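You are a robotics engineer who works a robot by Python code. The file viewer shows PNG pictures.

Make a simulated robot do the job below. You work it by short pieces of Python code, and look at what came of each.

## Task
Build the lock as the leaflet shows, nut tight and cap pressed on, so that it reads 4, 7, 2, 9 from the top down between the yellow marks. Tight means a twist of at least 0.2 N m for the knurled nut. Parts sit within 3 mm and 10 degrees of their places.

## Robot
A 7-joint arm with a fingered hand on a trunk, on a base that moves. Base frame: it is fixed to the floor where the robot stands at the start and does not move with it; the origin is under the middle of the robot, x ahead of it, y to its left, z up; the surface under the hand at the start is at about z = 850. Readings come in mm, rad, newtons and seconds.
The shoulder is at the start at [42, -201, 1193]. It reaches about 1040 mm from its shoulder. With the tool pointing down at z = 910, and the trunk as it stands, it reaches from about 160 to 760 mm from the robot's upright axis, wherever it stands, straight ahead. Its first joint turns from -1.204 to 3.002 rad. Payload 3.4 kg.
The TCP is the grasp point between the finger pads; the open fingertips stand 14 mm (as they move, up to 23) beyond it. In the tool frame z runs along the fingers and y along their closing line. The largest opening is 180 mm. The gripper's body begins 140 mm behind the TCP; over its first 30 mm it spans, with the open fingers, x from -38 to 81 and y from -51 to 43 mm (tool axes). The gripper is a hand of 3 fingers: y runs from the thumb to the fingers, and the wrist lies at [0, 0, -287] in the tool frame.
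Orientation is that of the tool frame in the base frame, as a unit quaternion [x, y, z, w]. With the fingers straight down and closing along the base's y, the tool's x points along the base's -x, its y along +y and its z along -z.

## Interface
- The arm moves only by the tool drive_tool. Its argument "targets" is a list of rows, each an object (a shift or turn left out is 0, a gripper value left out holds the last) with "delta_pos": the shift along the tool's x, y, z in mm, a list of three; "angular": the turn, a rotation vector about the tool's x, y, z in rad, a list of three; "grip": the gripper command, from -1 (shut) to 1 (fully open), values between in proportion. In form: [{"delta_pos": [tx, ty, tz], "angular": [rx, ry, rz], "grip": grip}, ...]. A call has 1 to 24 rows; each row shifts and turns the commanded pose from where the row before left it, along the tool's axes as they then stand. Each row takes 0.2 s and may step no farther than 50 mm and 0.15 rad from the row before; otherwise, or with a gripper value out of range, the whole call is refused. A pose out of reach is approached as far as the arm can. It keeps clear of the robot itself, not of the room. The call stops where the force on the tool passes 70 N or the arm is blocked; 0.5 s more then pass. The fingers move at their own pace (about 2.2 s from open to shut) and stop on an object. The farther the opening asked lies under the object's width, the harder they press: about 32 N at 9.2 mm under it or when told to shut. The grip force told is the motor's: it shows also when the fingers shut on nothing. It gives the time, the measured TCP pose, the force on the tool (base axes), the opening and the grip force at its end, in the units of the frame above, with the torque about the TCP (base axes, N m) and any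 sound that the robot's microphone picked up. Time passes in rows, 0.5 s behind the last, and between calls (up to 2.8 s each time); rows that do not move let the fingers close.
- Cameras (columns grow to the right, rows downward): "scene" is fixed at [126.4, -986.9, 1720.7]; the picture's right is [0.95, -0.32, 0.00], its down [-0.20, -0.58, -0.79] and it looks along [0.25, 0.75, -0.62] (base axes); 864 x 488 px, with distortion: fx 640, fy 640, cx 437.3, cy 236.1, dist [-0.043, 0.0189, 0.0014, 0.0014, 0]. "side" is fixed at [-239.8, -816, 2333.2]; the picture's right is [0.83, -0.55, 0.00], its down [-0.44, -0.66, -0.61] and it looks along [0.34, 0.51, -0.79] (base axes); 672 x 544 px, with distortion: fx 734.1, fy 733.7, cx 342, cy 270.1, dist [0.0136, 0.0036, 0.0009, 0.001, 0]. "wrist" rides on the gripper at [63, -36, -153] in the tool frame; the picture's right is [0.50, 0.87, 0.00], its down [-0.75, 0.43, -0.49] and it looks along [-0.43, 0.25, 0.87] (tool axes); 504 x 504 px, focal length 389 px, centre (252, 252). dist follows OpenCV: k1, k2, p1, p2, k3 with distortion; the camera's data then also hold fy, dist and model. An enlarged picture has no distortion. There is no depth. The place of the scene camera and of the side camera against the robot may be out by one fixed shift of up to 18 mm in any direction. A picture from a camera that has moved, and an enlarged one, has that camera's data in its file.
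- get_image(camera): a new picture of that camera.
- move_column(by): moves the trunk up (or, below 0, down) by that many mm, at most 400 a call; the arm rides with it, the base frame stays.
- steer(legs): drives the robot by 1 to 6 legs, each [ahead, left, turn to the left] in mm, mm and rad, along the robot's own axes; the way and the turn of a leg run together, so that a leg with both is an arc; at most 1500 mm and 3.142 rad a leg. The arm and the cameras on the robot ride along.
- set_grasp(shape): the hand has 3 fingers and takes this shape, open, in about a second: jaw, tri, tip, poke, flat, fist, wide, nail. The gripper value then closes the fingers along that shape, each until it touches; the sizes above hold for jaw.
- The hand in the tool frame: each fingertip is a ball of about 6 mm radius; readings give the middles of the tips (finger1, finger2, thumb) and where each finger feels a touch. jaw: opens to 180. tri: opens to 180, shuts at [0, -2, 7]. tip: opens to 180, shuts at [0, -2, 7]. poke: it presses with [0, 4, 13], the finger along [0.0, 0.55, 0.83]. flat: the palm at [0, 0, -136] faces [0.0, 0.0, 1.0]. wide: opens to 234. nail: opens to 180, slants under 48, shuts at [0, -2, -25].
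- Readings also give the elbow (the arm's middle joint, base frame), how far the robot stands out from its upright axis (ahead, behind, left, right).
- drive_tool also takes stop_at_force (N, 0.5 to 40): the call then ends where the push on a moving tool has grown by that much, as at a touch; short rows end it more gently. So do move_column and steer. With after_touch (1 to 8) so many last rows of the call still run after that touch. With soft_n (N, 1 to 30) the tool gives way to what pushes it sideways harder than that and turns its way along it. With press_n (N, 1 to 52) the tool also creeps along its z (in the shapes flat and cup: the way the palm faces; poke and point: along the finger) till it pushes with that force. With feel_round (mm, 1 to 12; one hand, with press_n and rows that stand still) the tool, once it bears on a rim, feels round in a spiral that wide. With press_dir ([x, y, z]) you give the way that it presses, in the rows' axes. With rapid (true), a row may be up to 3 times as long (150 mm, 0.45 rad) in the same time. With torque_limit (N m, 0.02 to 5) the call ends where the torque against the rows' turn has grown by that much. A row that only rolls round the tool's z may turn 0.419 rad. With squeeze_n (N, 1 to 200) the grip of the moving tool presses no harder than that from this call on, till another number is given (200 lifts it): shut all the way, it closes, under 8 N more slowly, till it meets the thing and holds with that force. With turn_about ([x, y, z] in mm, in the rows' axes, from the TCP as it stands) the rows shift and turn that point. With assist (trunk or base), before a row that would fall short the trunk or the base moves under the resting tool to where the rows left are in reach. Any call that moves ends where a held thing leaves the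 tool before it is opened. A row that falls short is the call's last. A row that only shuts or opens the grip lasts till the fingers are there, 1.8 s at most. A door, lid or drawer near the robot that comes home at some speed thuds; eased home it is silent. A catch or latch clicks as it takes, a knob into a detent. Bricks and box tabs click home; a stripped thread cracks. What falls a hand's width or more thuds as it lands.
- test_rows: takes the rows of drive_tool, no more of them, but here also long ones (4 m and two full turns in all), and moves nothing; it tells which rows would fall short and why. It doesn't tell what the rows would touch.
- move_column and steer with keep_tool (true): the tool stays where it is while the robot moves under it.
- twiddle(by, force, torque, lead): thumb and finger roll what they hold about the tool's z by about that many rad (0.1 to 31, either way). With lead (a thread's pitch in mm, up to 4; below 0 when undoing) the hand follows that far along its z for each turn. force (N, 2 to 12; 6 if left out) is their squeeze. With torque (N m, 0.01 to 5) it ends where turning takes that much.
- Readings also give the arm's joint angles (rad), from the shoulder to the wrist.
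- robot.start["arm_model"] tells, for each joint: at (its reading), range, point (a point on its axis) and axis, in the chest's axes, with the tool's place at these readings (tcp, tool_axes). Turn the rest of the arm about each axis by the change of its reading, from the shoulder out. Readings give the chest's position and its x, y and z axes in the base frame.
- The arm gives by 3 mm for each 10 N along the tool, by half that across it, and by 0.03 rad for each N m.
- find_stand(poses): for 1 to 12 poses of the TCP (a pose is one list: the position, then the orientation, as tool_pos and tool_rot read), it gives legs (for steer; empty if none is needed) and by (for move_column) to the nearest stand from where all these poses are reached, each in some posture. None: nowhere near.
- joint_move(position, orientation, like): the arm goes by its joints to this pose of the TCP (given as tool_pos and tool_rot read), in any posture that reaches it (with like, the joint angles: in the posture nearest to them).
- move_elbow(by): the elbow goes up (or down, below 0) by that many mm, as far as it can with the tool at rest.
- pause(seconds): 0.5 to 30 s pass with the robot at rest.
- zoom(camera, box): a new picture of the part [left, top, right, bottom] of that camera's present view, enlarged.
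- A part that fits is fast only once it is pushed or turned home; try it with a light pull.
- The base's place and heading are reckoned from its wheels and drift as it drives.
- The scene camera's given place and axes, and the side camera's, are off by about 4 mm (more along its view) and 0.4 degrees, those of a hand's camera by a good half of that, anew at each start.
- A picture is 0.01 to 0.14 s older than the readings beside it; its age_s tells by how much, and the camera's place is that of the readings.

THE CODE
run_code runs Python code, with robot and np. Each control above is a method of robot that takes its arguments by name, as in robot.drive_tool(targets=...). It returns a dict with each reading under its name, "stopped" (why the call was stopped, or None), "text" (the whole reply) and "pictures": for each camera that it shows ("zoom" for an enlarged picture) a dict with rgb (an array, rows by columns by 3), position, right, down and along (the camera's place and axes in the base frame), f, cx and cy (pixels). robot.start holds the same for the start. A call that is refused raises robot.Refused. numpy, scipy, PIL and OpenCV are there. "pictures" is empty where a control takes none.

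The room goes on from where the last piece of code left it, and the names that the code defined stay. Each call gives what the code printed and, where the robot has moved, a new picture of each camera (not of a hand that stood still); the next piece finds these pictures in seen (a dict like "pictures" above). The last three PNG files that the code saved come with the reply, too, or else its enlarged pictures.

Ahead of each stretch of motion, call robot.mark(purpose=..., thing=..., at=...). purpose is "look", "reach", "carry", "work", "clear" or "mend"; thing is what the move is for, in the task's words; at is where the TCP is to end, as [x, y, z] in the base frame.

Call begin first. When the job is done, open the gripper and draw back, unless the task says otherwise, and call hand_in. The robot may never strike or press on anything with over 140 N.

Request:
begin()

```text
The code runs in /workdir/runs/start0.
time: 0.0
tool_pos: [394.8, -201.3, 1197.7]
tool_rot: [0.001, 1.0, 0.001, 0.0]
wrist_force: [0.4, 1.2, -0.1]
torque: [0.02, 0.0, 0.01]
opening: 179.9
grasp_force: 0.0
shape: jaw
fingertips: [[82.8, 47.5, 6.8], [-82.3, 47.8, 7.2], [0.2, -96.0, 7.6]]
joint angles: [-0.04, 2.525, 0.408, 1.887, -0.618, 1.435, 2.087]
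elbow: [108.1, -412.1, 1507.4]
trunk travel left (down, up): [-300.0, 242.0]
robot x, y, heading: [-0.9, 1.2, -0.003]
stands out: [489.0, 268.0, 260.0, 503.0]
chest position: [24.2, -5.2, 1193.2]
chest axes: [[0.9973, 0.0003, -0.0741], [0.0, 1.0, 0.0042], [0.0741, -0.0042, 0.9972]]
at 0 s; pictures: scene, wrist, side
```

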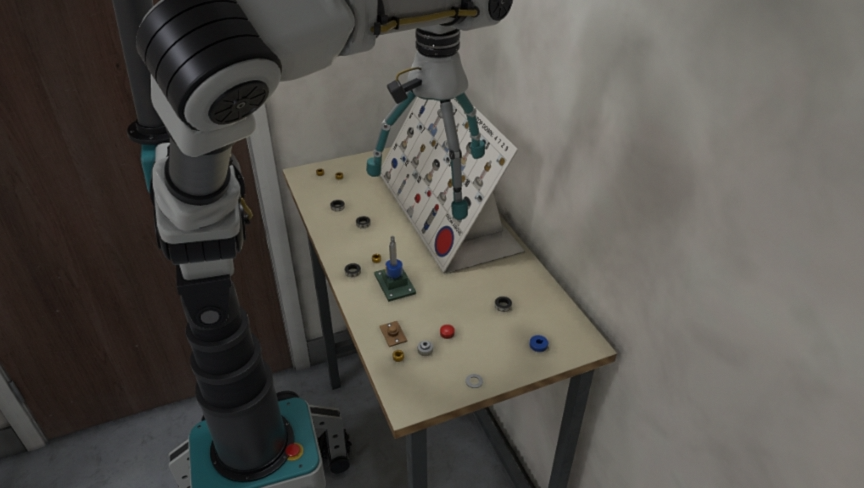

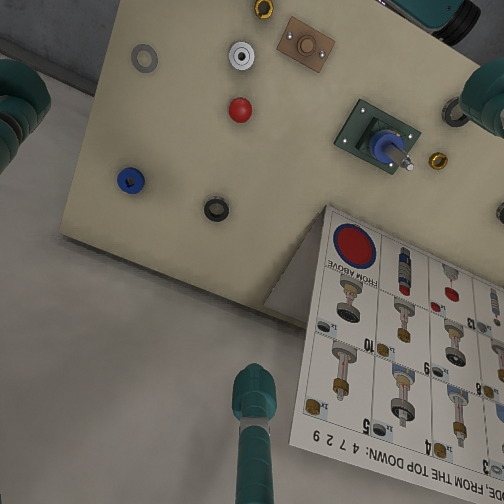

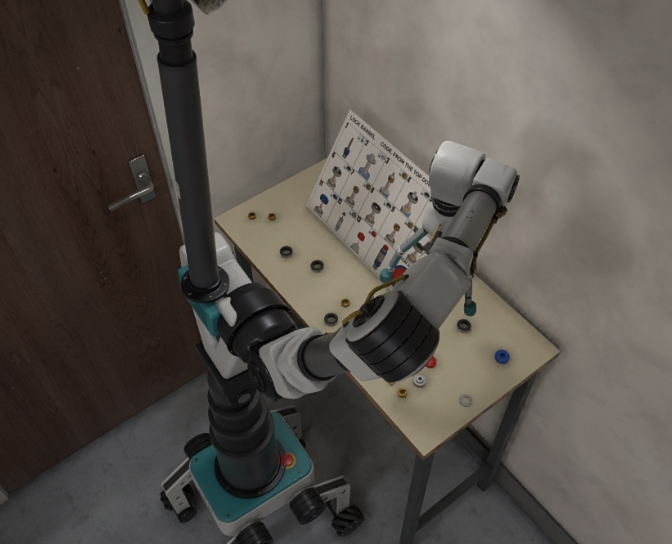

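```python
import os, json
from PIL import Image
print(robot.start.keys())
print({k:v for k,v in robot.start.items() if k not in('pictures','text')})
for c,p in robot.start['pictures'].items(): print(c,{k:v for k,v in p.items() if k!='rgb'})
def Z(cam,box,name=None,rot=0):
    r=robot.zoom(camera=cam,box=list(box)); p=r['pictures']['zoom']
    if name:
        im=Image.fromarray(p['rgb'])
        if rot: im=im.rotate(rot,expand=True,resample=Image.BICUBIC)
        im.save(name)
    return p
p=Z('side',[295,100,455,260],'a.png'); print(p['rgb'].shape, {k:v for k,v in p.items() if k!='rgb'})
Z('wrist',[280,195,504,504],'b.png',180)
Z('scene',[370,90,530,280],'c.png');
```

```text
dict_keys(['stopped', 'text', 'time', 'tool_pos', 'tool_rot', 'wrist_force', 'torque', 'opening', 'grasp_force', 'shape', 'fingertips', 'joint angles', 'elbow', 'trunk travel left (down, up)', 'robot x, y, heading', 'stands out', 'chest position', 'chest axes', 'pictures', 'arm_model'])
{'stopped': None, 'time': 0.0, 'tool_pos': [394.8, -201.3, 1197.7], 'tool_rot': [0.001, 1.0, 0.001, 0.0], 'wrist_force': [0.4, 1.2, -0.1], 'torque': [0.02, 0.0, 0.01], 'opening': 179.9, 'grasp_force': 0.0, 'shape': 'jaw', 'fingertips': [[82.8, 47.5, 6.8], [-82.3, 47.8, 7.2], [0.2, -96.0, 7.6]], 'joint angles': [-0.04, 2.525, 0.408, 1.887, -0.618, 1.435, 2.087], 'elbow': [108.1, -412.1, 1507.4], 'trunk travel left (down, up)': [-300.0, 242.0], 'robot x, y, heading': [-0.9, 1.2, -0.003], 'stands out': [489.0, 268.0, 260.0, 503.0], 'chest position': [24.2, -5.2, 1193.2], 'chest axes': [[0.9973, 0.0003, -0.0741], [0.0, 1.0, 0.0042], [0.0741, -0.0042, 0.9972]], 'arm_model': {'at': [-0.04102, 2.52602, 0.40823, 1.88757, -0.61802, 1.43484, 2.08829], 'range': [[-1.15192, 2.96706], [-0.40143, 2.56563], [-2.56563, 2.56563], [0.03491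, 2.51327], [-2.86234, 2.86234], [-2.00713, 2.00713], [-3.00197, 3.00197]], 'point': [[17.4, -121.0, 1.0], [17.4, -196.0, 1.3], [21.0, -262.2, 95.7], [59.3, -406.4, 322.3], [168.4, -365.3, 341.0], [346.0, -189.9, 320.6], [350.2, -190.2, 265.7]], 'axis': [[-0.0003, -1.0, 0.0042], [-0.9992, 0.0005, 0.0389], [0.0316, -0.574, 0.8182], [-0.3759, 0.7517, 0.5419], [0.8702, 0.4873, -0.0724], [-0.4909, 0.8702, -0.0435], [0.0766, -0.0066, -0.997]], 'slides': [False, False, False, False, False, False, False], 'tcp': [368.0, -191.8, 34.2], 'tool_axes': [[-0.9971, 0.0022, -0.0766], [0.0027, 1.0, -0.0064], [0.0766, -0.0066, -0.997]]}}
scene {'position': array([ 126.4, -986.9, 1720.7]), 'right': array([ 0.9465, -0.3228,  0.    ]), 'down': array([-0.1987, -0.5827, -0.788 ]), 'along': array([ 0.2543,  0.7458, -0.6156]), 'f': 640.0, 'cx': 437.3, 'cy': 236.1, 'fy': 640.0, 'dist': array([-0.043 ,  0.0189,  0.0014,  0.0014,  0.    ]), 'model': 'radial', 'age_s': 0.037}
wrist {'position': array([ 332. , -239.2, 1350.3]), 'right': array([-4.995e-01,  8.663e-01, -6.000e-04]), 'down': array([0.7531, 0.4346, 0.494 ]), 'along': array([ 0.4282,  0.2463, -0.8694]), 'f': 389.1, 'cx': 252.0, 'cy': 252.0, 'age_s': 0.027}
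side {'position': array([-239.8, -816. , 2333.2]), 'right': array([ 0.8339, -0.5519,  0.    ]), 'down': array([-0.4379, -0.6616, -0.6087]), 'along': array([ 0.3359,  0.5076, -0.7934]), 'f': 734.1, 'cx': 342.0, 'cy': 270.1, 'fy': 733.7, 'dist': array([0.0136, 0.0036, 0.0009, 0.001 , 0.    ]), 'model': 'radial', 'age_s': 0.023}
(544, 672, 3) {'position': array([-239.8, -816. , 2333.2]), 'right': array([ 0.8339, -0.5519,  0.    ]), 'down': array([-0.4379, -0.6616, -0.6087]), 'along': array([ 0.3359,  0.5076, -0.7934]), 'f': 2495.5, 'cx': 223.8, 'cy': 578.4, 'age_s': 0.023}
at 0 s; pictures: a.png, b.png, c.png
```

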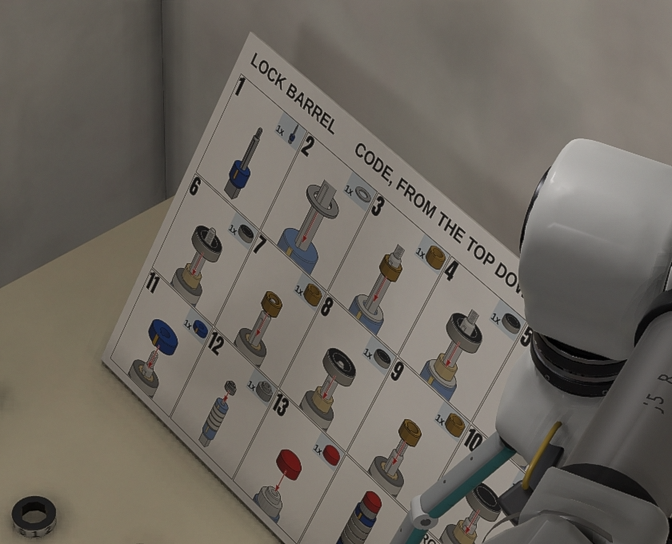

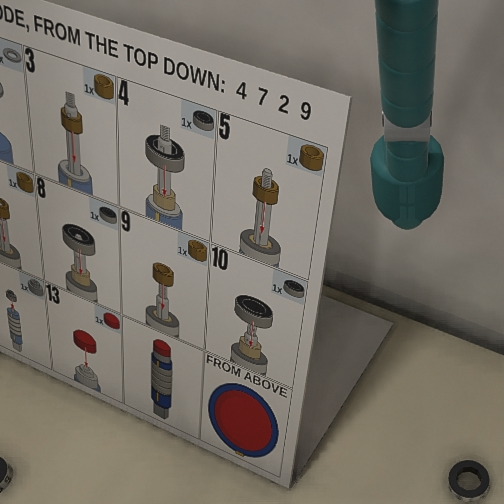

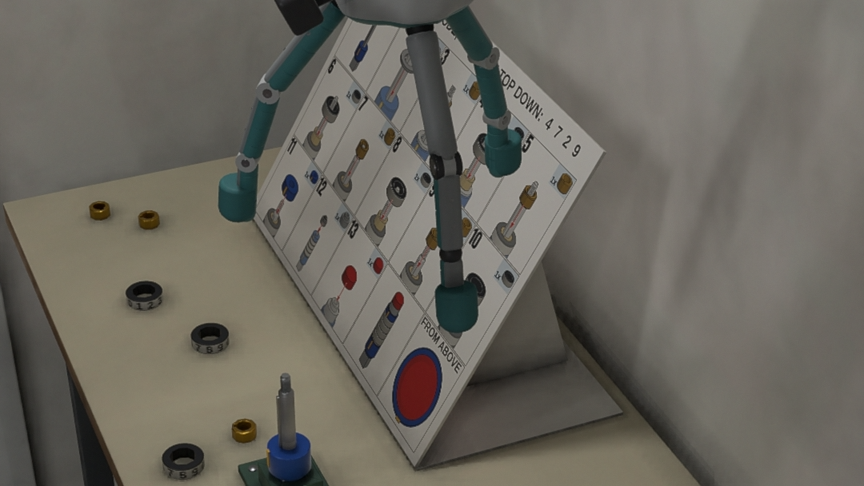

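```python
Z('side',[320,115,400,180],'a.png')
Z('side',[310,160,395,230],'b.png')
Z('side',[345,140,430,210],'c.png');
```

```text
at 0 s; pictures: a.png, b.png, c.png
```

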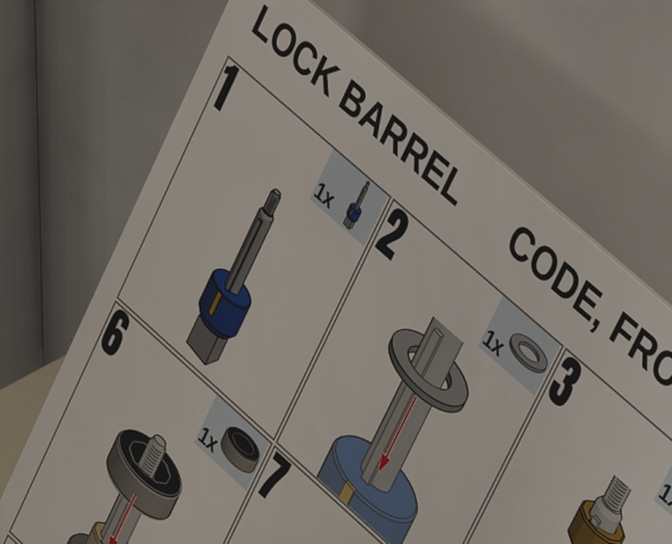

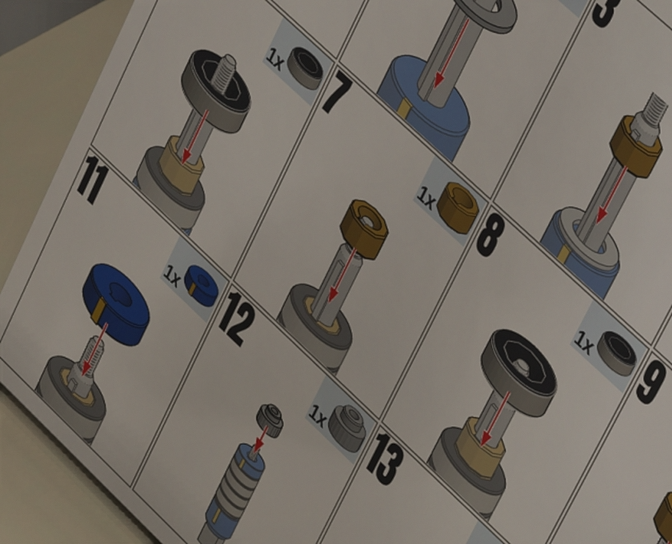

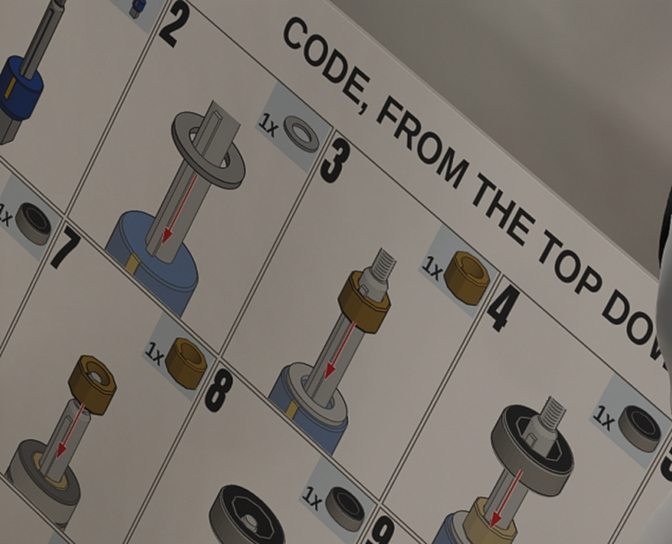

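```python
Z('wrist',[320,210,430,320],'a.png',180)
Z('wrist',[370,320,500,450],'b.png',180)
Z('wrist',[404,240,504,340],'c.png',180);
```

```text
at 0 s; pictures: a.png, b.png, c.png
```

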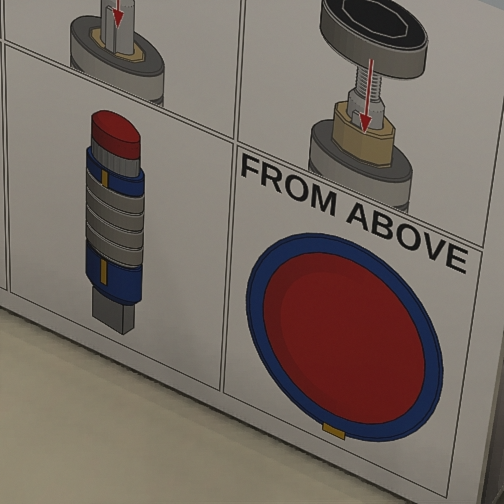

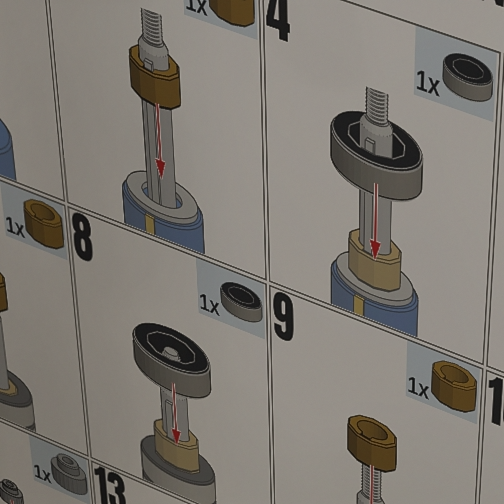

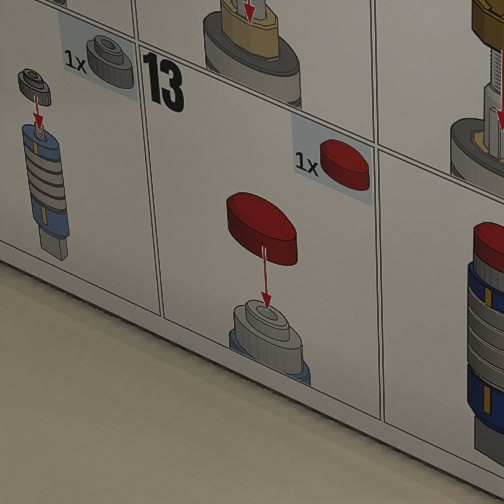

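```python
Z('scene',[335,228,445,308],'a.png')
Z('scene',[370,310,490,395],'b.png')
Z('wrist',[325,95,470,195],'c.png');
```

```text
at 0 s; pictures: a.png, b.png, c.png
```

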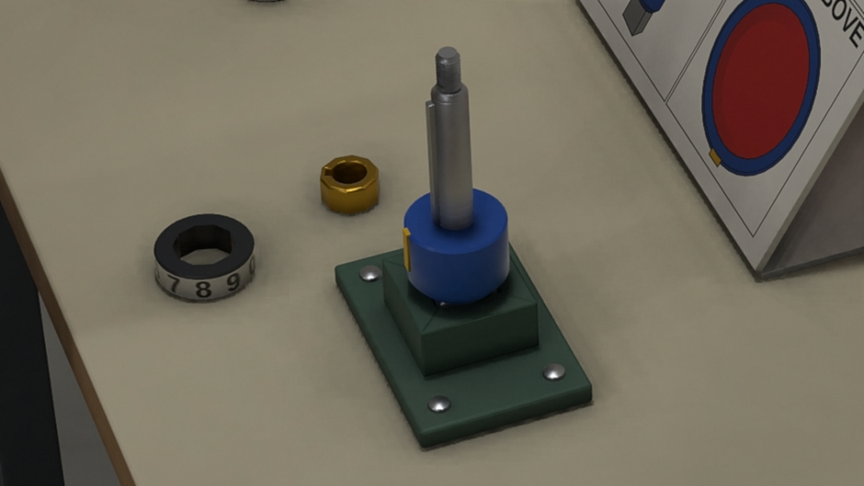

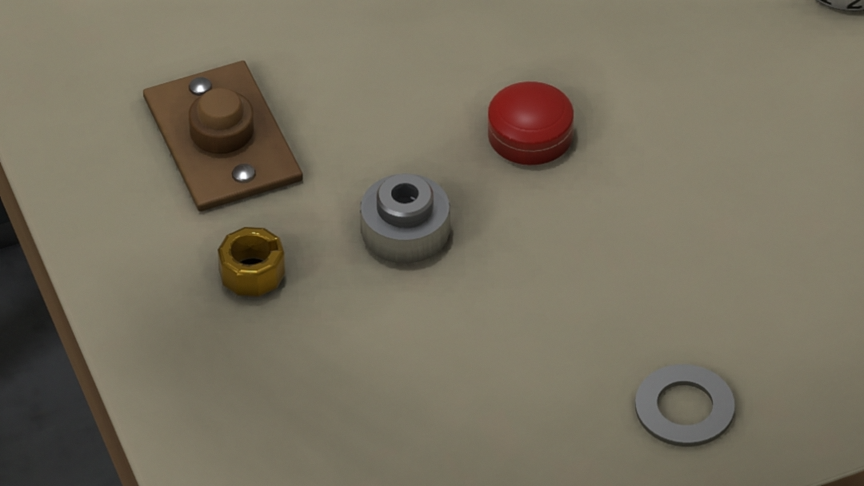

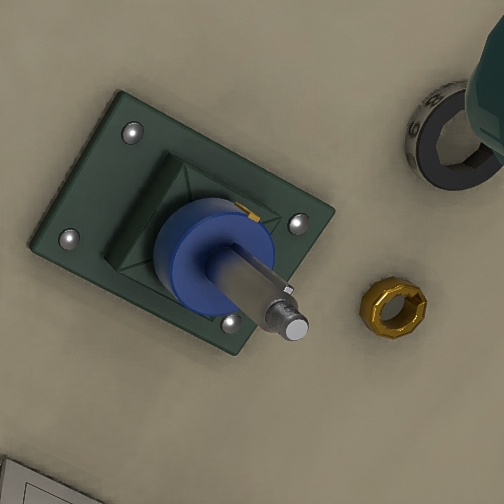

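```python
ZS={}
ZS['s_far']=Z('scene',[300,160,380,200],'a.png')
ZS['s_w']=Z('scene',[315,192,385,232],'b.png')
ZS['s_r']=Z('scene',[480,290,570,358],'c.png');
```

```text
at 0 s; pictures: a.png, b.png, c.png
```

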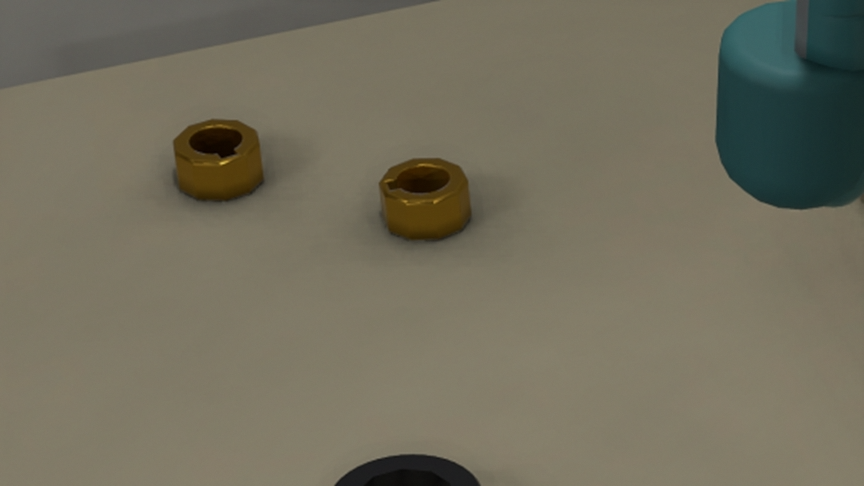

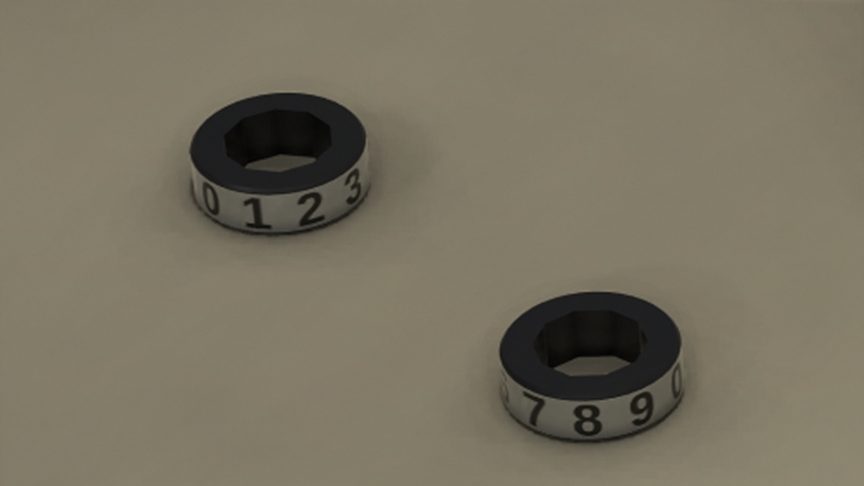

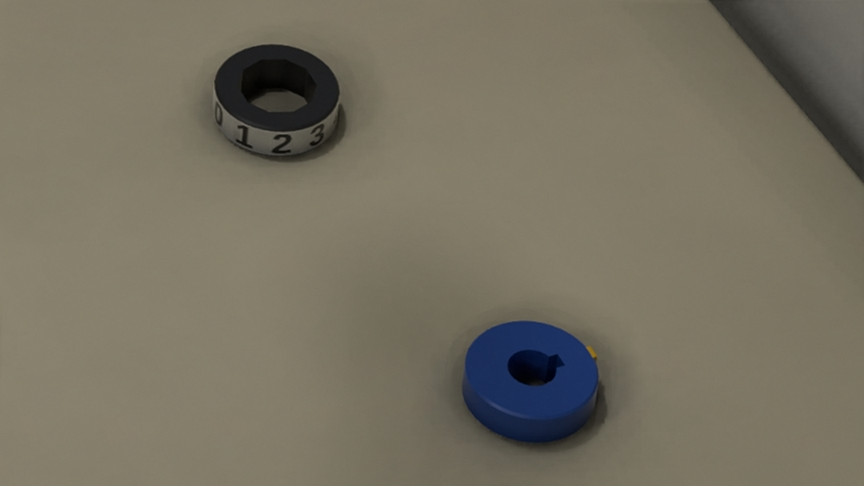

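```python
ZS['w_a']=Z('wrist',[215,0,340,125],'a.png')
ZS['w_b']=Z('wrist',[110,140,240,240],'b.png')
ZS['d_a']=Z('side',[240,200,340,280],'c.png');
```

```text
at 0 s; pictures: a.png, b.png, c.png
```

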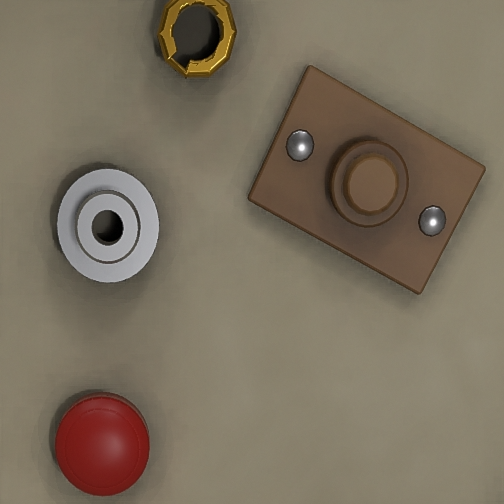

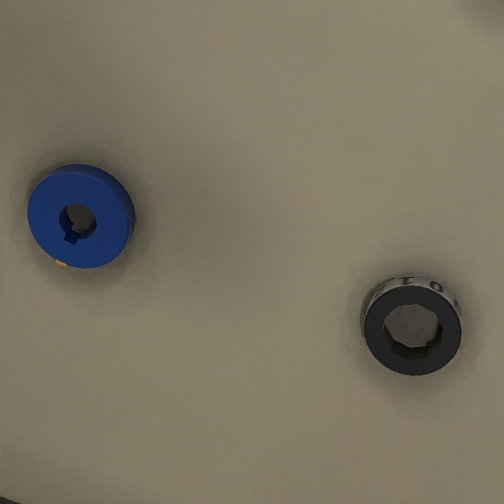

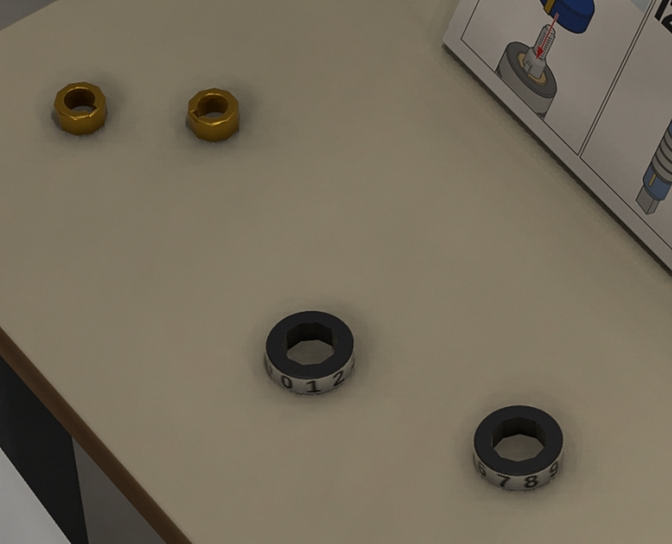

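```python
import cv2, pickle
from scipy.spatial.transform import Rotation as Rot
from scipy.optimize import least_squares
from PIL import ImageDraw
np.set_printoptions(precision=2,suppress=True,linewidth=150)
def camR(p):
    M=np.array([p['right'],p['down'],p['along']],float)
    u,s,vt=np.linalg.svd(M); return u@vt
def proj(p,X):
    X=np.atleast_2d(np.array(X,float)); c=(X-p['position'])@camR(p).T
    x=c[:,0]/c[:,2]; y=c[:,1]/c[:,2]
    if p.get('dist') is not None:
        k1,k2,p1,p2,k3=p['dist']; r2=x*x+y*y; k=1+k1*r2+k2*r2**2+k3*r2**3
        x,y=x*k+2*p1*x*y+p2*(r2+2*x*x), y*k+p1*(r2+2*y*y)+2*p2*x*y
    return np.c_[p['cx']+p['f']*x,p['cy']+p.get('fy',p['f'])*y]
def ray(p,uv):
    x=(uv[0]-p['cx'])/p['f']; y=(uv[1]-p['cy'])/p.get('fy',p['f'])
    if p.get('dist') is not None:
        x,y=cv2.undistortPoints(np.array([[[x,y]]],float),np.eye(3),np.array(p['dist'],float))[0,0]
    d=camR(p).T@np.array([x,y,1]); return d/np.linalg.norm(d)
def onz(p,uv,z):
    d=ray(p,uv); return p['position']+d*(z-p['position'][2])/d[2]
def tri(obs):
    A=np.zeros((3,3));b=np.zeros(3)
    for p,uv in obs:
        d=ray(p,uv);M=np.eye(3)-np.outer(d,d);A+=M;b+=M@p['position']
    X=np.linalg.solve(A,b)
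    return X,[float(np.linalg.norm(np.cross(X-p['position'],ray(p,uv)))) for p,uv in obs]
S0=robot.start['pictures']
px={'washer':dict(scene=(474,381),wrist=(144,58),side=(465,400)),
'hubA':dict(scene=(398,354),wrist=(263,8),side=(402,392)),
'nut':dict(scene=(425,345),wrist=(241,56),side=(420,379)),
'cap':dict(scene=(447,329),wrist=(240,111)),
'collar':dict(scene=(539,341),wrist=(130,181),side=(502,355)),
'whA':dict(scene=(503,301),wrist=(216,210),side=(464,324)),
'whB':dict(scene=(352,268),side=(331,317)),
'hubB':dict(scene=(376,257),wrist=(439,161),side=(345,301)),
'whC':dict(scene=(363,220),side=(317,264)),
'whD':dict(scene=(337,203),side=(286,251)),
'hubC':dict(scene=(339,174),side=(272,215)),
'hubD':dict(scene=(319,171),side=(252,214)),
'top':dict(scene=(392,237),wrist=(410,167)),
'peg':dict(scene=(392,328),wrist=(307,45))}
P0={}
for k,v in px.items():
    X,e=tri([(S0[c],uv) for c,uv in v.items()]); P0[k]=X; print(k,X,np.array(e), {c:onz(S0[c],uv,860)[:2] for c,uv in v.items()})
print(robot.start['text'])
```

```text
washer [ 416.05 -330.7   850.45] [3.21 3.32 5.64] {'scene': array([ 412.03, -341.86]), 'wrist': array([ 416.12, -331.85]), 'side': array([ 410.97, -328.14])}
hubA [ 307.25 -237.78  857.28] [1.71 2.18 3.69] {'scene': array([ 306.76, -242.36]), 'wrist': array([ 307.82, -239.91]), 'side': array([ 305.91, -234.98])}
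nut [ 358.94 -235.65  861.01] [2.07 2.36 4.05] {'scene': array([ 358.58, -237.5 ]), 'wrist': array([ 359.62, -237.92]), 'side': array([ 359.55, -230.91])}
cap [ 411.43 -209.74  856.19] [1.04 1.04] {'scene': array([ 409.12, -213.1 ]), 'wrist': array([ 411.84, -210.15])}
collar [ 558.36 -290.11  859.  ] [3.12 3.56 5.25] {'scene': array([ 556.53, -294.89]), 'wrist': array([ 560.65, -292.66]), 'side': array([ 556.39, -285.34])}
whA [ 539.43 -173.14  857.61] [2.3  3.38 3.96] {'scene': array([ 536.42, -178.11]), 'wrist': array([ 540.9 , -175.84]), 'side': array([ 537.58, -170.08])}
whB [285.95  29.   846.38] [1.99 1.99] {'scene': array([281.62,  11.67]), 'side': array([283.14,  22.27])}
hubB [340.22  47.81 847.2 ] [1.84 2.13 2.74] {'scene': array([337.25,  29.95]), 'wrist': array([337.98,  39.97]), 'side': array([337.39,  42.86])}
whC [347.12 188.47 843.77] [0.93 0.93] {'scene': array([342.14, 165.98]), 'side': array([341.68, 177.99])}
whD [301.96 266.13 849.33] [0.33 0.33] {'scene': array([300.12, 251.06]), 'side': array([297.72, 258.17])}
hubC [334.79 396.79 846.03] [0.77 0.77] {'scene': array([330.72, 374.  ]), 'side': array([330.19, 385.82])}
hubD [290.36 429.62 845.51] [1.95 1.95] {'scene': array([285.82, 404.35]), 'side': array([287.18, 418.61])}
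top [356.95 -37.85 958.65] [0.6 0.6] {'scene': array([387.41,  84.71]), 'wrist': array([362.53,  13.14])}
peg [ 313.41 -179.86  861.95] [0.03 0.03] {'scene': array([ 313.8 , -178.02]), 'wrist': array([ 313.37, -179.63])}
time: 0.0
tool_pos: [394.8, -201.3, 1197.7]
tool_rot: [0.001, 1.0, 0.001, 0.0]
wrist_force: [0.4, 1.2, -0.1]
torque: [0.02, 0.0, 0.01]
opening: 179.9
grasp_force: 0.0
shape: jaw
fingertips: [[82.8, 47.5, 6.8], [-82.3, 47.8, 7.2], [0.2, -96.0, 7.6]]
joint angles: [-0.04, 2.525, 0.408, 1.887, -0.618, 1.435, 2.087]
elbow: [108.1, -412.1, 1507.4]
trunk travel left (down, up): [-300.0, 242.0]
robot x, y, heading: [-0.9, 1.2, -0.003]
stands out: [489.0, 268.0, 260.0, 503.0]
chest position: [24.2, -5.2, 1193.2]
chest axes: [[0.9973, 0.0003, -0.0741], [0.0, 1.0, 0.0042], [0.0741, -0.0042, 0.9972]]
at 0 s; pictures: none, as the robot has not moved
```

```python
SZ={'scene':(864,488),'side':(672,544),'wrist':(504,504)}
def zat(cam,uv,k=6,name=None):
    W,H=SZ[cam]; w,h=W/k,H/k
    l=min(max(uv[0]-w/2,0),W-w); t=min(max(uv[1]-h/2,0),H-h)
    return Z(cam,[float(l),float(t),float(l+w),float(t+h)],name)
px['base']=dict(scene=(394,268),wrist=(382,143))
A0={}
for k,v in px.items():
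    for c,uv in v.items():
        if k=='top': continue
        A0[k,c]=zat(c,uv)
A0['base2','scene']=zat('scene',(394,268),7)
def crop(p,uv,r,s=1):
    im=Image.fromarray(p['rgb']).crop((int(uv[0]-r),int(uv[1]-r),int(uv[0]+r),int(uv[1]+r)))
    return im.resize((int(2*r*s),int(2*r*s)),Image.BICUBIC)
def sheet(ims,n,name):
    w=max(i.size[0] for i in ims);h=max(i.size[1] for i in ims)
    S=Image.new('RGB',(w*n,h*((len(ims)+n-1)//n)))
    for i,im in enumerate(ims): S.paste(im,(w*(i%n),h*(i//n)))
    S.save(name)
Image.fromarray(A0['base','scene']['rgb']).resize((1728,976),Image.BICUBIC).save('a.png')
Image.fromarray(A0['base','wrist']['rgb']).resize((1008,1008),Image.BICUBIC).save('b.png')
ims=[]
for k in ['hubA','hubB','hubC','hubD']:
    for c in ['scene','side','wrist']:
        if (k,c) in A0:
            p=A0[k,c]; X=onz(S0[c],px[k][c],855); ims.append(crop(p,proj(p,X)[0],75 if c=='wrist' else 50,2 if c=='wrist' else 3))
sheet(ims,5,'c.png')
print({k:(v['rgb'].shape,v['f']) for k,v in A0.items() if k[0] in('base','hubA')})
```

```text
{('hubA', 'scene'): ((486, 864, 3), 3800.6), ('hubA', 'wrist'): ((504, 504, 3), 2334.4), ('hubA', 'side'): ((544, 672, 3), 4405.8), ('base', 'scene'): ((486, 864, 3), 3816.5), ('base', 'wrist'): ((504, 504, 3), 2334.4)}
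at 0 s; pictures: a.png, b.png, c.png
```

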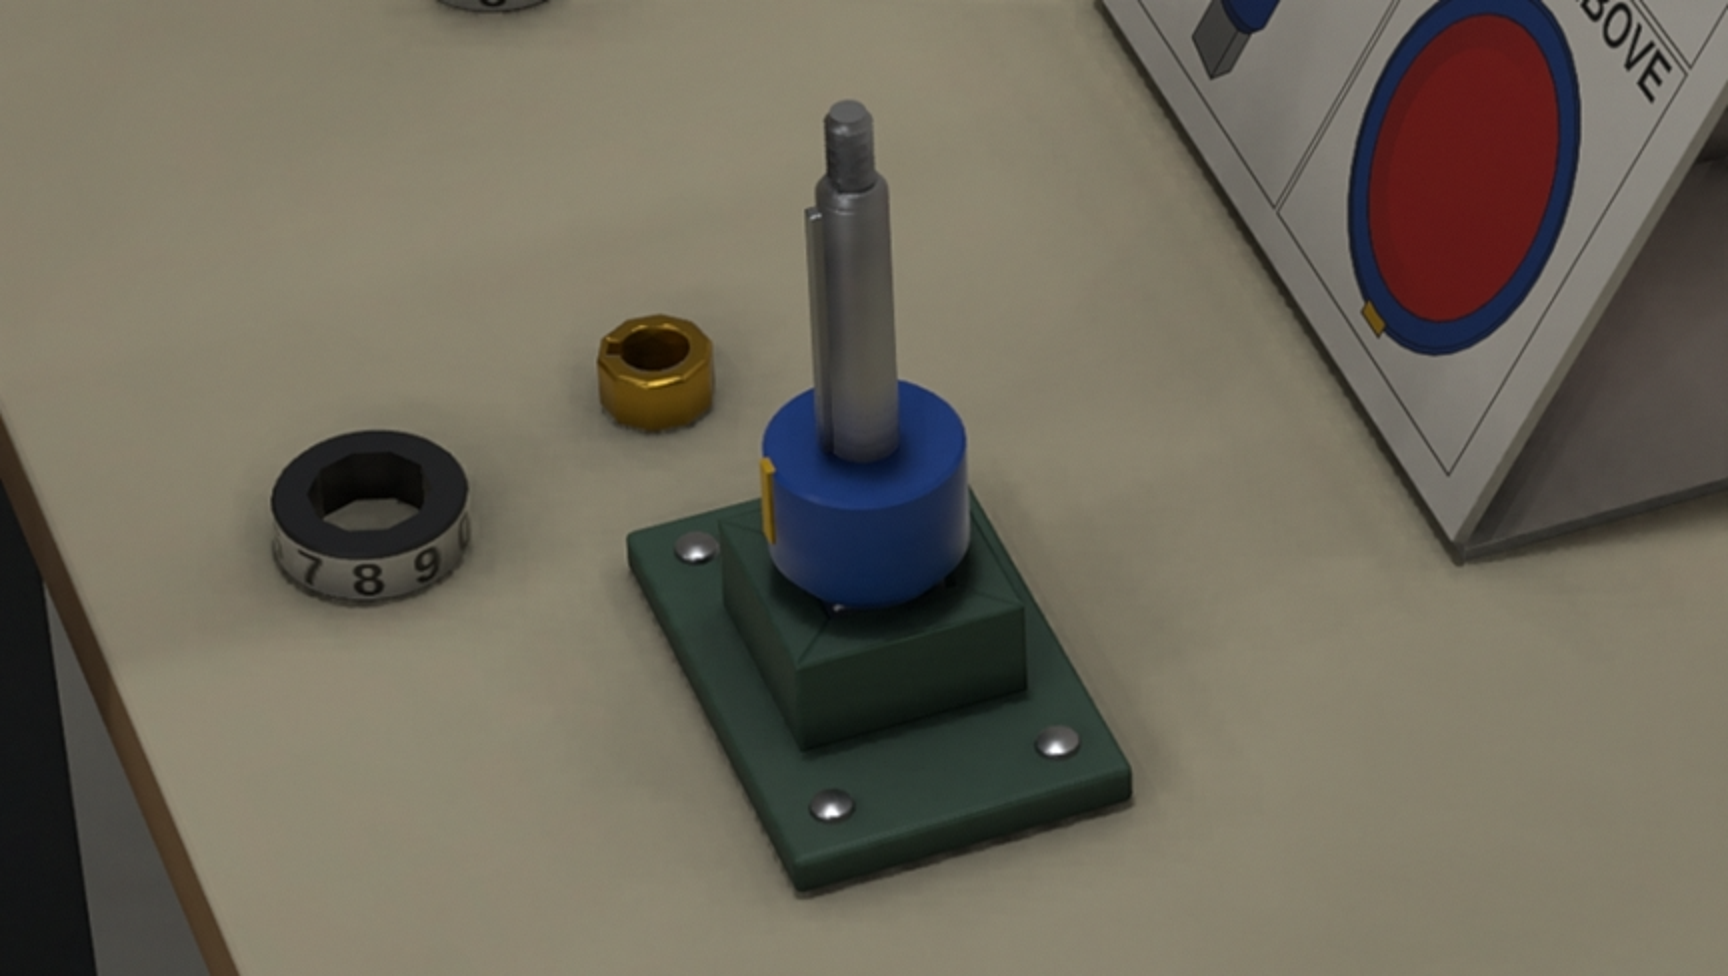

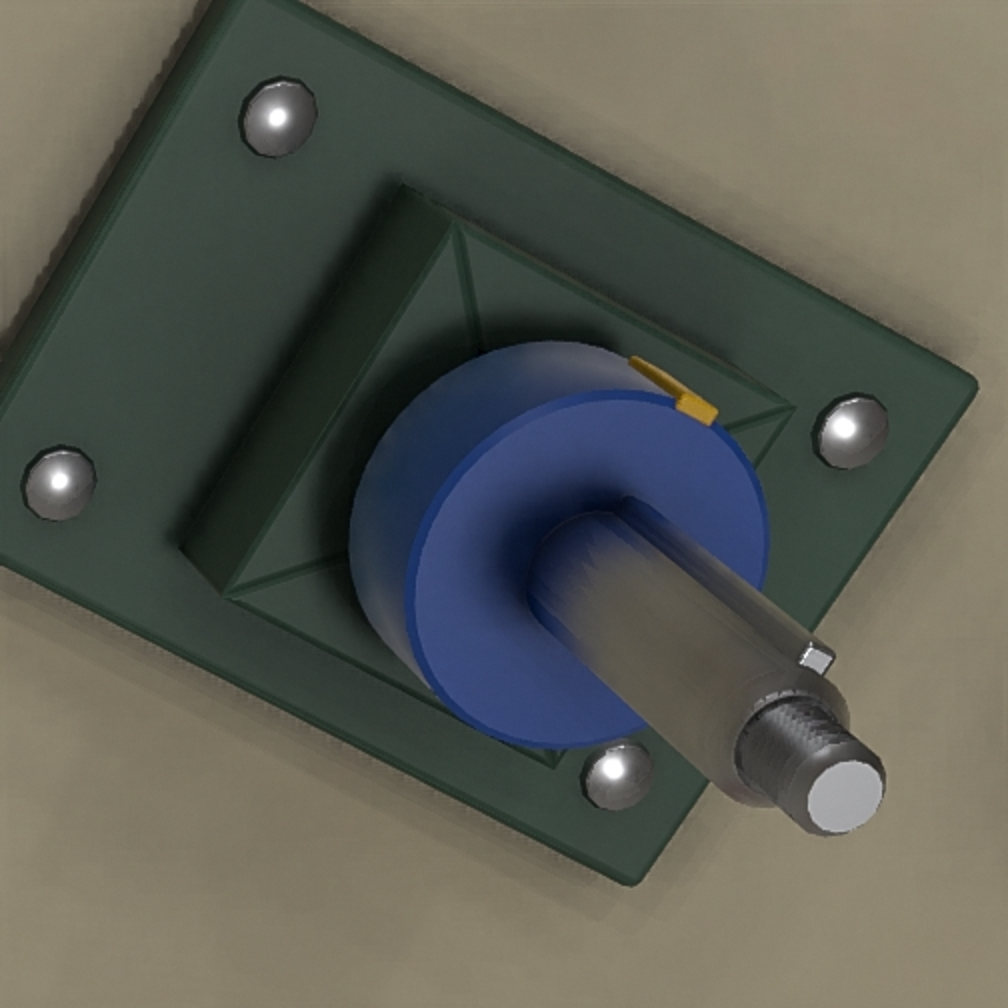

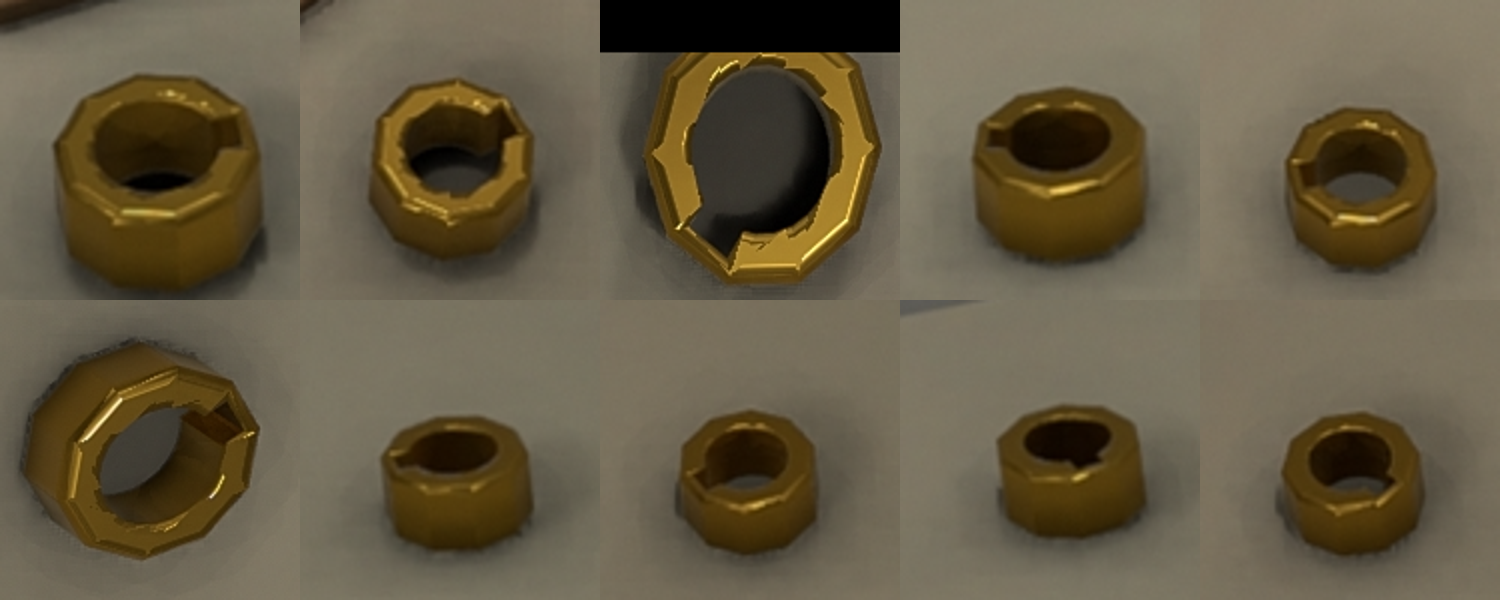

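```python
ps,pw=A0['base','scene'],A0['base','wrist']
h=lambda u:((u[0]+.5)/2-.5,(u[1]+.5)/2-.5)
for n,a,b in [('top',(848,111),(845,796)),('s1',(695,547),(852,431)),('s2',(832,804),(278,117)),('s3',(1057,741),(60,483)),('key',(812,211),(816,657)),('yel',(767,464),(697,407)),('blue',(864,443),(590,568)),('corner',(800,662),(456,222)),('corner2',(1024,606),(226,596))]:
    print(n,*tri([(ps,h(a)),(pw,h(b))]))
ims=[]
for k in ['washer','nut','cap','collar','whA','peg']:
    for c in ['scene','wrist']:
        p=A0[k,c]; X=onz(S0[c],px[k][c],855); ims.append(crop(p,proj(p,X)[0],110 if c=='wrist' else 88,1.6 if c=='wrist' else 2))
sheet(ims,4,'c.png')
```

```text
top [357.38 -38.14 959.92] [1.110836836975279, 1.1108368369753479]
s1 [333.8   -5.47 845.79] [1.2423652935703273, 1.2423652935704266]
s2 [338.54 -78.79 848.53] [0.8142867177029041, 0.8142867177029648]
s3 [379.24 -75.22 847.39] [0.24564389974283848, 0.2456438997427198]
key [350.12 -39.67 942.22] [1.0741689856321304, 1.0741689856320786]
yel [339.39 -41.55 892.5 ] [1.163575226245009, 1.1635752262450336]
blue [356.66 -39.52 890.6 ] [1.1140095289770813, 1.1140095289769179]
corner [337.77 -63.42 867.39] [1.2119987494950717, 1.2119987494950775]
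corner2 [378.69 -58.63 863.85] [0.47707193404186454, 0.47707193404189485]
at 0 s; pictures: c.png
```

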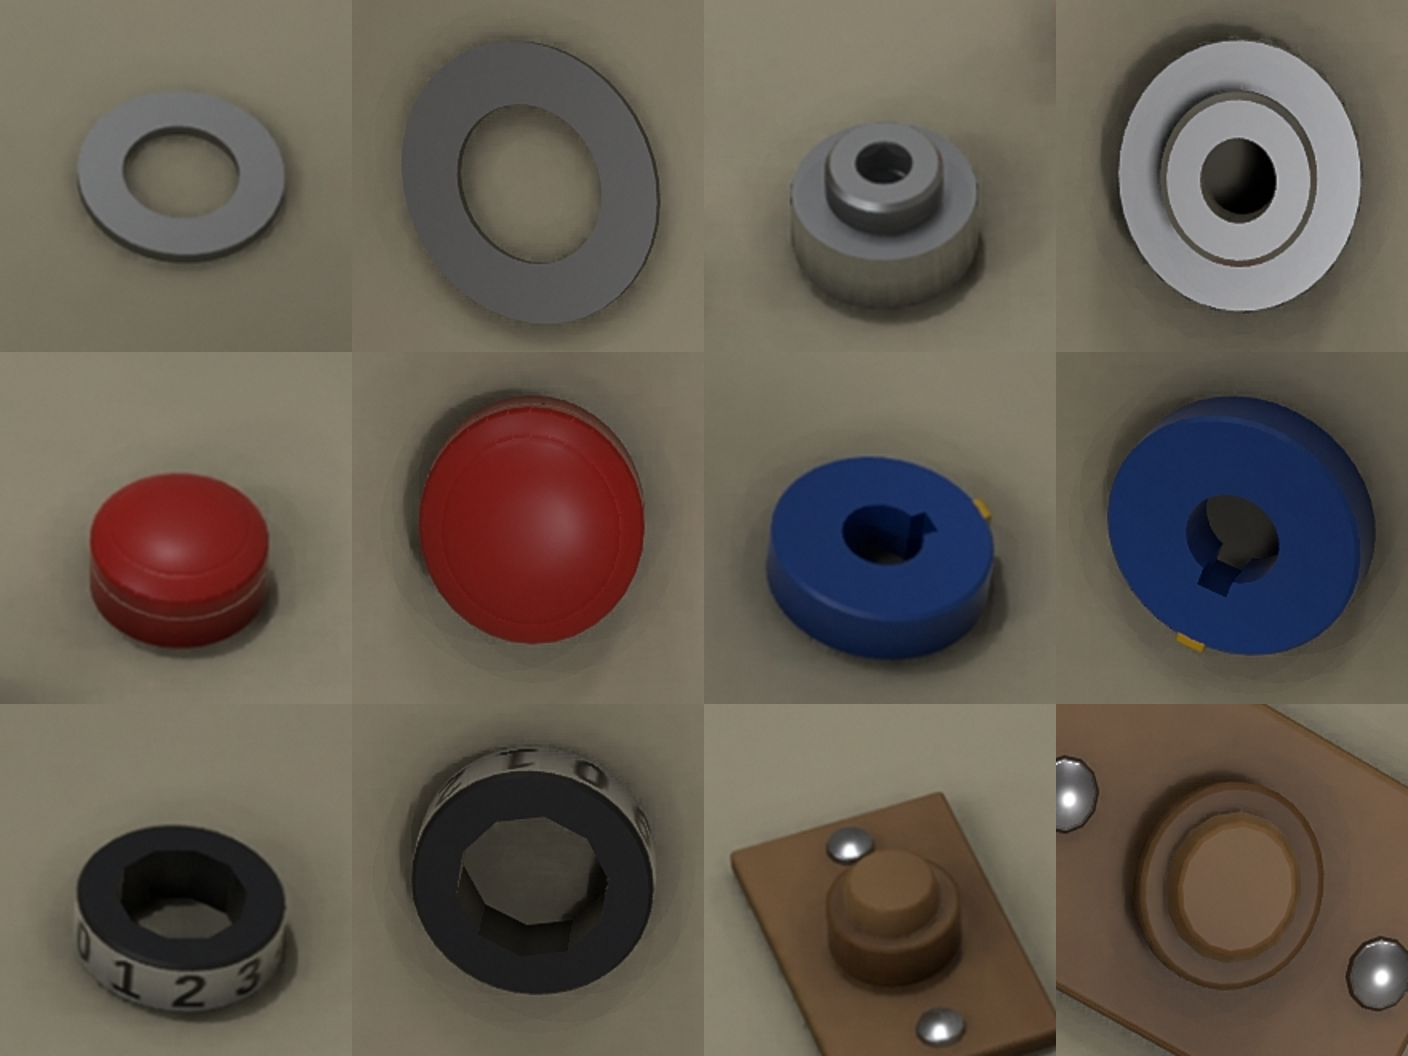

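```python
Z('scene',[400,130,544,225],'a.png'); Z('scene',[330,110,474,191],'b.png'); Z('wrist',[200,350,310,460],'c.png')
RD=Rot.from_quat([0,1,0,0])
def Ry(deg): return Rot.from_euler('z',deg,degrees=True)*RD
st=robot.start
def onerow(p0,R0,p1,R1):
    return dict(delta_pos=[float(x) for x in R0.inv().apply(np.array(p1,float)-p0)],angular=[float(x) for x in (R0.inv()*R1).as_rotvec()])
p0=np.array(st['tool_pos']);R0=Rot.from_quat(st['tool_rot'])
for k,X in [('hubD',[290,430,860]),('spindle',[357,-39,900]),('collar',[558,-290,860]),('hubA',[307,-238,860])]:
    for yaw in [-120,-60,0,60,120]:
        r=robot.test_rows(targets=[onerow(p0,R0,X,Ry(yaw))]); print(k,yaw,r['text'][:400])
print(r.keys())
for n,a,b in [('leaf_br',(445,272),(327,205)),('leaf_tr',(516,149),(289,444))]:
    print(n,*tri([(S0['scene'],a),(S0['wrist'],b)]))
print(onz(S0['side'],(305,207),845))
```

```text
hubD -120 would fall short: row 1 (row 1: joint 2, 7 at its end (1 is at the shoulder); short by 574.0 mm and 1.658 rad; no clear posture reaches the last pose from here; it does with the base 0.0 mm ahead and 100.0 to the left; it does with the tool turned by [0.506, 0.14, 0.0] rad about the base axes; with assist the robot looks for a place from which the rows are in reach)
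fingertips at the last pose, as
hubD -60 would fall short: row 1 (row 1: joint 2, 7 at its end (1 is at the shoulder); short by 544.0 mm and 0.785 rad; no clear posture reaches the last pose from here; it does with the base 0.0 mm ahead and 100.0 to the left; it does with the tool turned by [0.454, 0.262, 0.0] rad about the base axes; with assist the robot looks for a place from which the rows are in reach)
fingertips at the last pose, a
hubD 0 would fall short: row 1 (row 1: joint 2 at its end (1 is at the shoulder); short by 529.0 mm and 0.0 rad; no clear posture reaches the last pose from here; it does with the base 0.0 mm ahead and 100.0 to the left; it does with the tool turned by [0.367, 0.367, 0.0] rad about the base axes; with assist the robot looks for a place from which the rows are in reach)
fingertips at the last pose, as now
hubD 60 would fall short: row 1 (row 1: joint 2 at its end (1 is at the shoulder); short by 529.0 mm and 0.768 rad; no clear posture reaches the last pose from here; it does with the base 0.0 mm ahead and 100.0 to the left; it does with the tool turned by [0.506, 0.14, 0.0] rad about the base axes; with assist the robot looks for a place from which the rows are in reach)
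fingertips at the last pose, as no
hubD 120 would fall short: row 1 (row 1: joint 2 at its end (1 is at the shoulder); short by 528.0 mm and 1.518 rad; no clear posture reaches the last pose from here; it does with the base 0.0 mm ahead and 100.0 to the left; it does with the tool turned by [0.454, 0.262, 0.0] rad about the base axes; with assist the robot looks for a place from which the rows are in reach)
fingertips at the last pose, as n
spindle -120 would fall short: row 1 (row 1: joint 2, 7 at its end (1 is at the shoulder); short by 223.0 mm and 1.361 rad; another posture of the arm reaches the last pose; with assist the robot looks for a place from which the rows are in reach)
fingertips at the last pose, as now bent (base frame): [[441.0, 9.0, 894.0], [358.0, -135.0, 894.0], [275.0, 9.0, 893.0]]
spindle -60 would fall short: row 1 (row 1: joint 2, 7 at its end (1 is at the shoulder); short by 165.0 mm and 0.506 rad; another posture of the arm reaches the last pose; with assist the robot looks for a place from which the rows are in reach)
fingertips at the last pose, as now bent (base frame): [[358.0, 57.0, 893.0], [441.0, -87.0, 894.0], [275.0, -87.0, 893.0]]
spindle 0 would fall short: row 1 (row 1: joint 2, 7 at its end (1 is at the shoulder); short by 22.0 mm and 0.0 rad; another posture of the arm reaches the last pose; with assist the robot looks for a place from which the rows are in reach)
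fingertips at the last pose, as now bent (base frame): [[275.0, 9.0, 893.0], [441.0, 9.0, 894.0], [358.0, -135.0, 894.0]]
spindle 60 would fall short: row 1 (row 1: joint 1, 2 at its end (1 is at the shoulder); short by 10.0 mm and 0.035 rad; another posture of the arm reaches the last pose; with assist the robot looks for a place from which the rows are in reach)
fingertips at the last pose, as now bent (base frame): [[275.0, -87.0, 893.0], [358.0, 57.0, 893.0], [441.0, -87.0, 894.0]]
spindle 120 would fall short: row 1 (row 1: joint 1, 2 at its end (1 is at the shoulder); short by 9.0 mm and 0.052 rad; another posture of the arm reaches the last pose; with assist the robot looks for a place from which the rows are in reach)
fingertips at the last pose, as now bent (base frame): [[358.0, -135.0, 894.0], [275.0, 9.0, 893.0], [441.0, 9.0, 894.0]]
collar -120 would fall short: row 1 (row 1: joint 2, 7 at its end (1 is at the shoulder); short by 188.0 mm and 1.03 rad; another posture of the arm reaches the last pose; with assist the robot looks for a place from which the rows are in reach)
fingertips at the last pose, as now bent (base frame): [[642.0, -242.0, 854.0], [559.0, -386.0, 854.0], [476.0, -242.0, 854.0]]
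collar -60 every row is in reach
fingertips at the last pose, as now bent (base frame): [[559.0, -194.0, 854.0], [642.0, -338.0, 854.0], [476.0, -338.0, 854.0]]
collar 0 every row is in reach
fingertips at the last pose, as now bent (base frame): [[476.0, -242.0, 854.0], [642.0, -242.0, 854.0], [559.0, -386.0, 854.0]]
collar 60 every row is in reach
fingertips at the last pose, as now bent (base frame): [[476.0, -338.0, 854.0], [559.0, -194.0, 854.0], [642.0, -338.0, 854.0]]
collar 120 every row is in reach
fingertips at the last pose, as now bent (base frame): [[559.0, -386.0, 854.0], [476.0, -242.0, 854.0], [642.0, -242.0, 854.0]]
hubA -120 would fall short: row 1 (row 1: joint 2, 7 at its end (1 is at the shoulder); short by 193.0 mm and 1.152 rad; another posture of the arm reaches the last pose; with assist the robot looks for a place from which the rows are in reach)
fingertips at the last pose, as now bent (base frame): [[391.0, -190.0, 854.0], [308.0, -334.0, 854.0], [225.0, -190.0, 854.0]]
hubA -60 would fall short: row 1 (row 1: joint 2, 7 at its end (1 is at the shoulder); short by 89.0 mm and 0.262 rad; another posture of the arm reaches the last pose; with assist the robot looks for a place from which the rows are in reach)
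fingertips at the last pose, as now bent (base frame): [[308.0, -142.0, 854.0], [391.0, -286.0, 854.0], [225.0, -286.0, 854.0]]
hubA 0 every row is in reach
fingertips at the last pose, as now bent (base frame): [[225.0, -190.0, 854.0], [391.0, -190.0, 854.0], [308.0, -334.0, 854.0]]
hubA 60 every row is in reach
fingertips at the last pose, as now bent (base frame): [[225.0, -286.0, 854.0], [308.0, -142.0, 854.0], [391.0, -286.0, 854.0]]
hubA 120 every row is in reach
fingertips at the last pose, as now bent (base frame): [[308.0, -334.0, 854.0], [225.0, -190.0, 854.0], [391.0, -190.0, 854.0]]
dict_keys(['stopped', 'text', 'every row is in reach', 'fingertips at the last pose, as now bent (base frame)', 'pictures'])
leaf_br [464.82 -41.68 841.34] [0.8230890031256738, 0.8230890031257388]
leaf_tr [ 608.18  -39.54 1113.61] [5.6935395763287895, 5.693539576328843]
[426.04 373.58 845.  ]
at 0 s; pictures: scene, wrist, side, a.png, b.png, c.png
```

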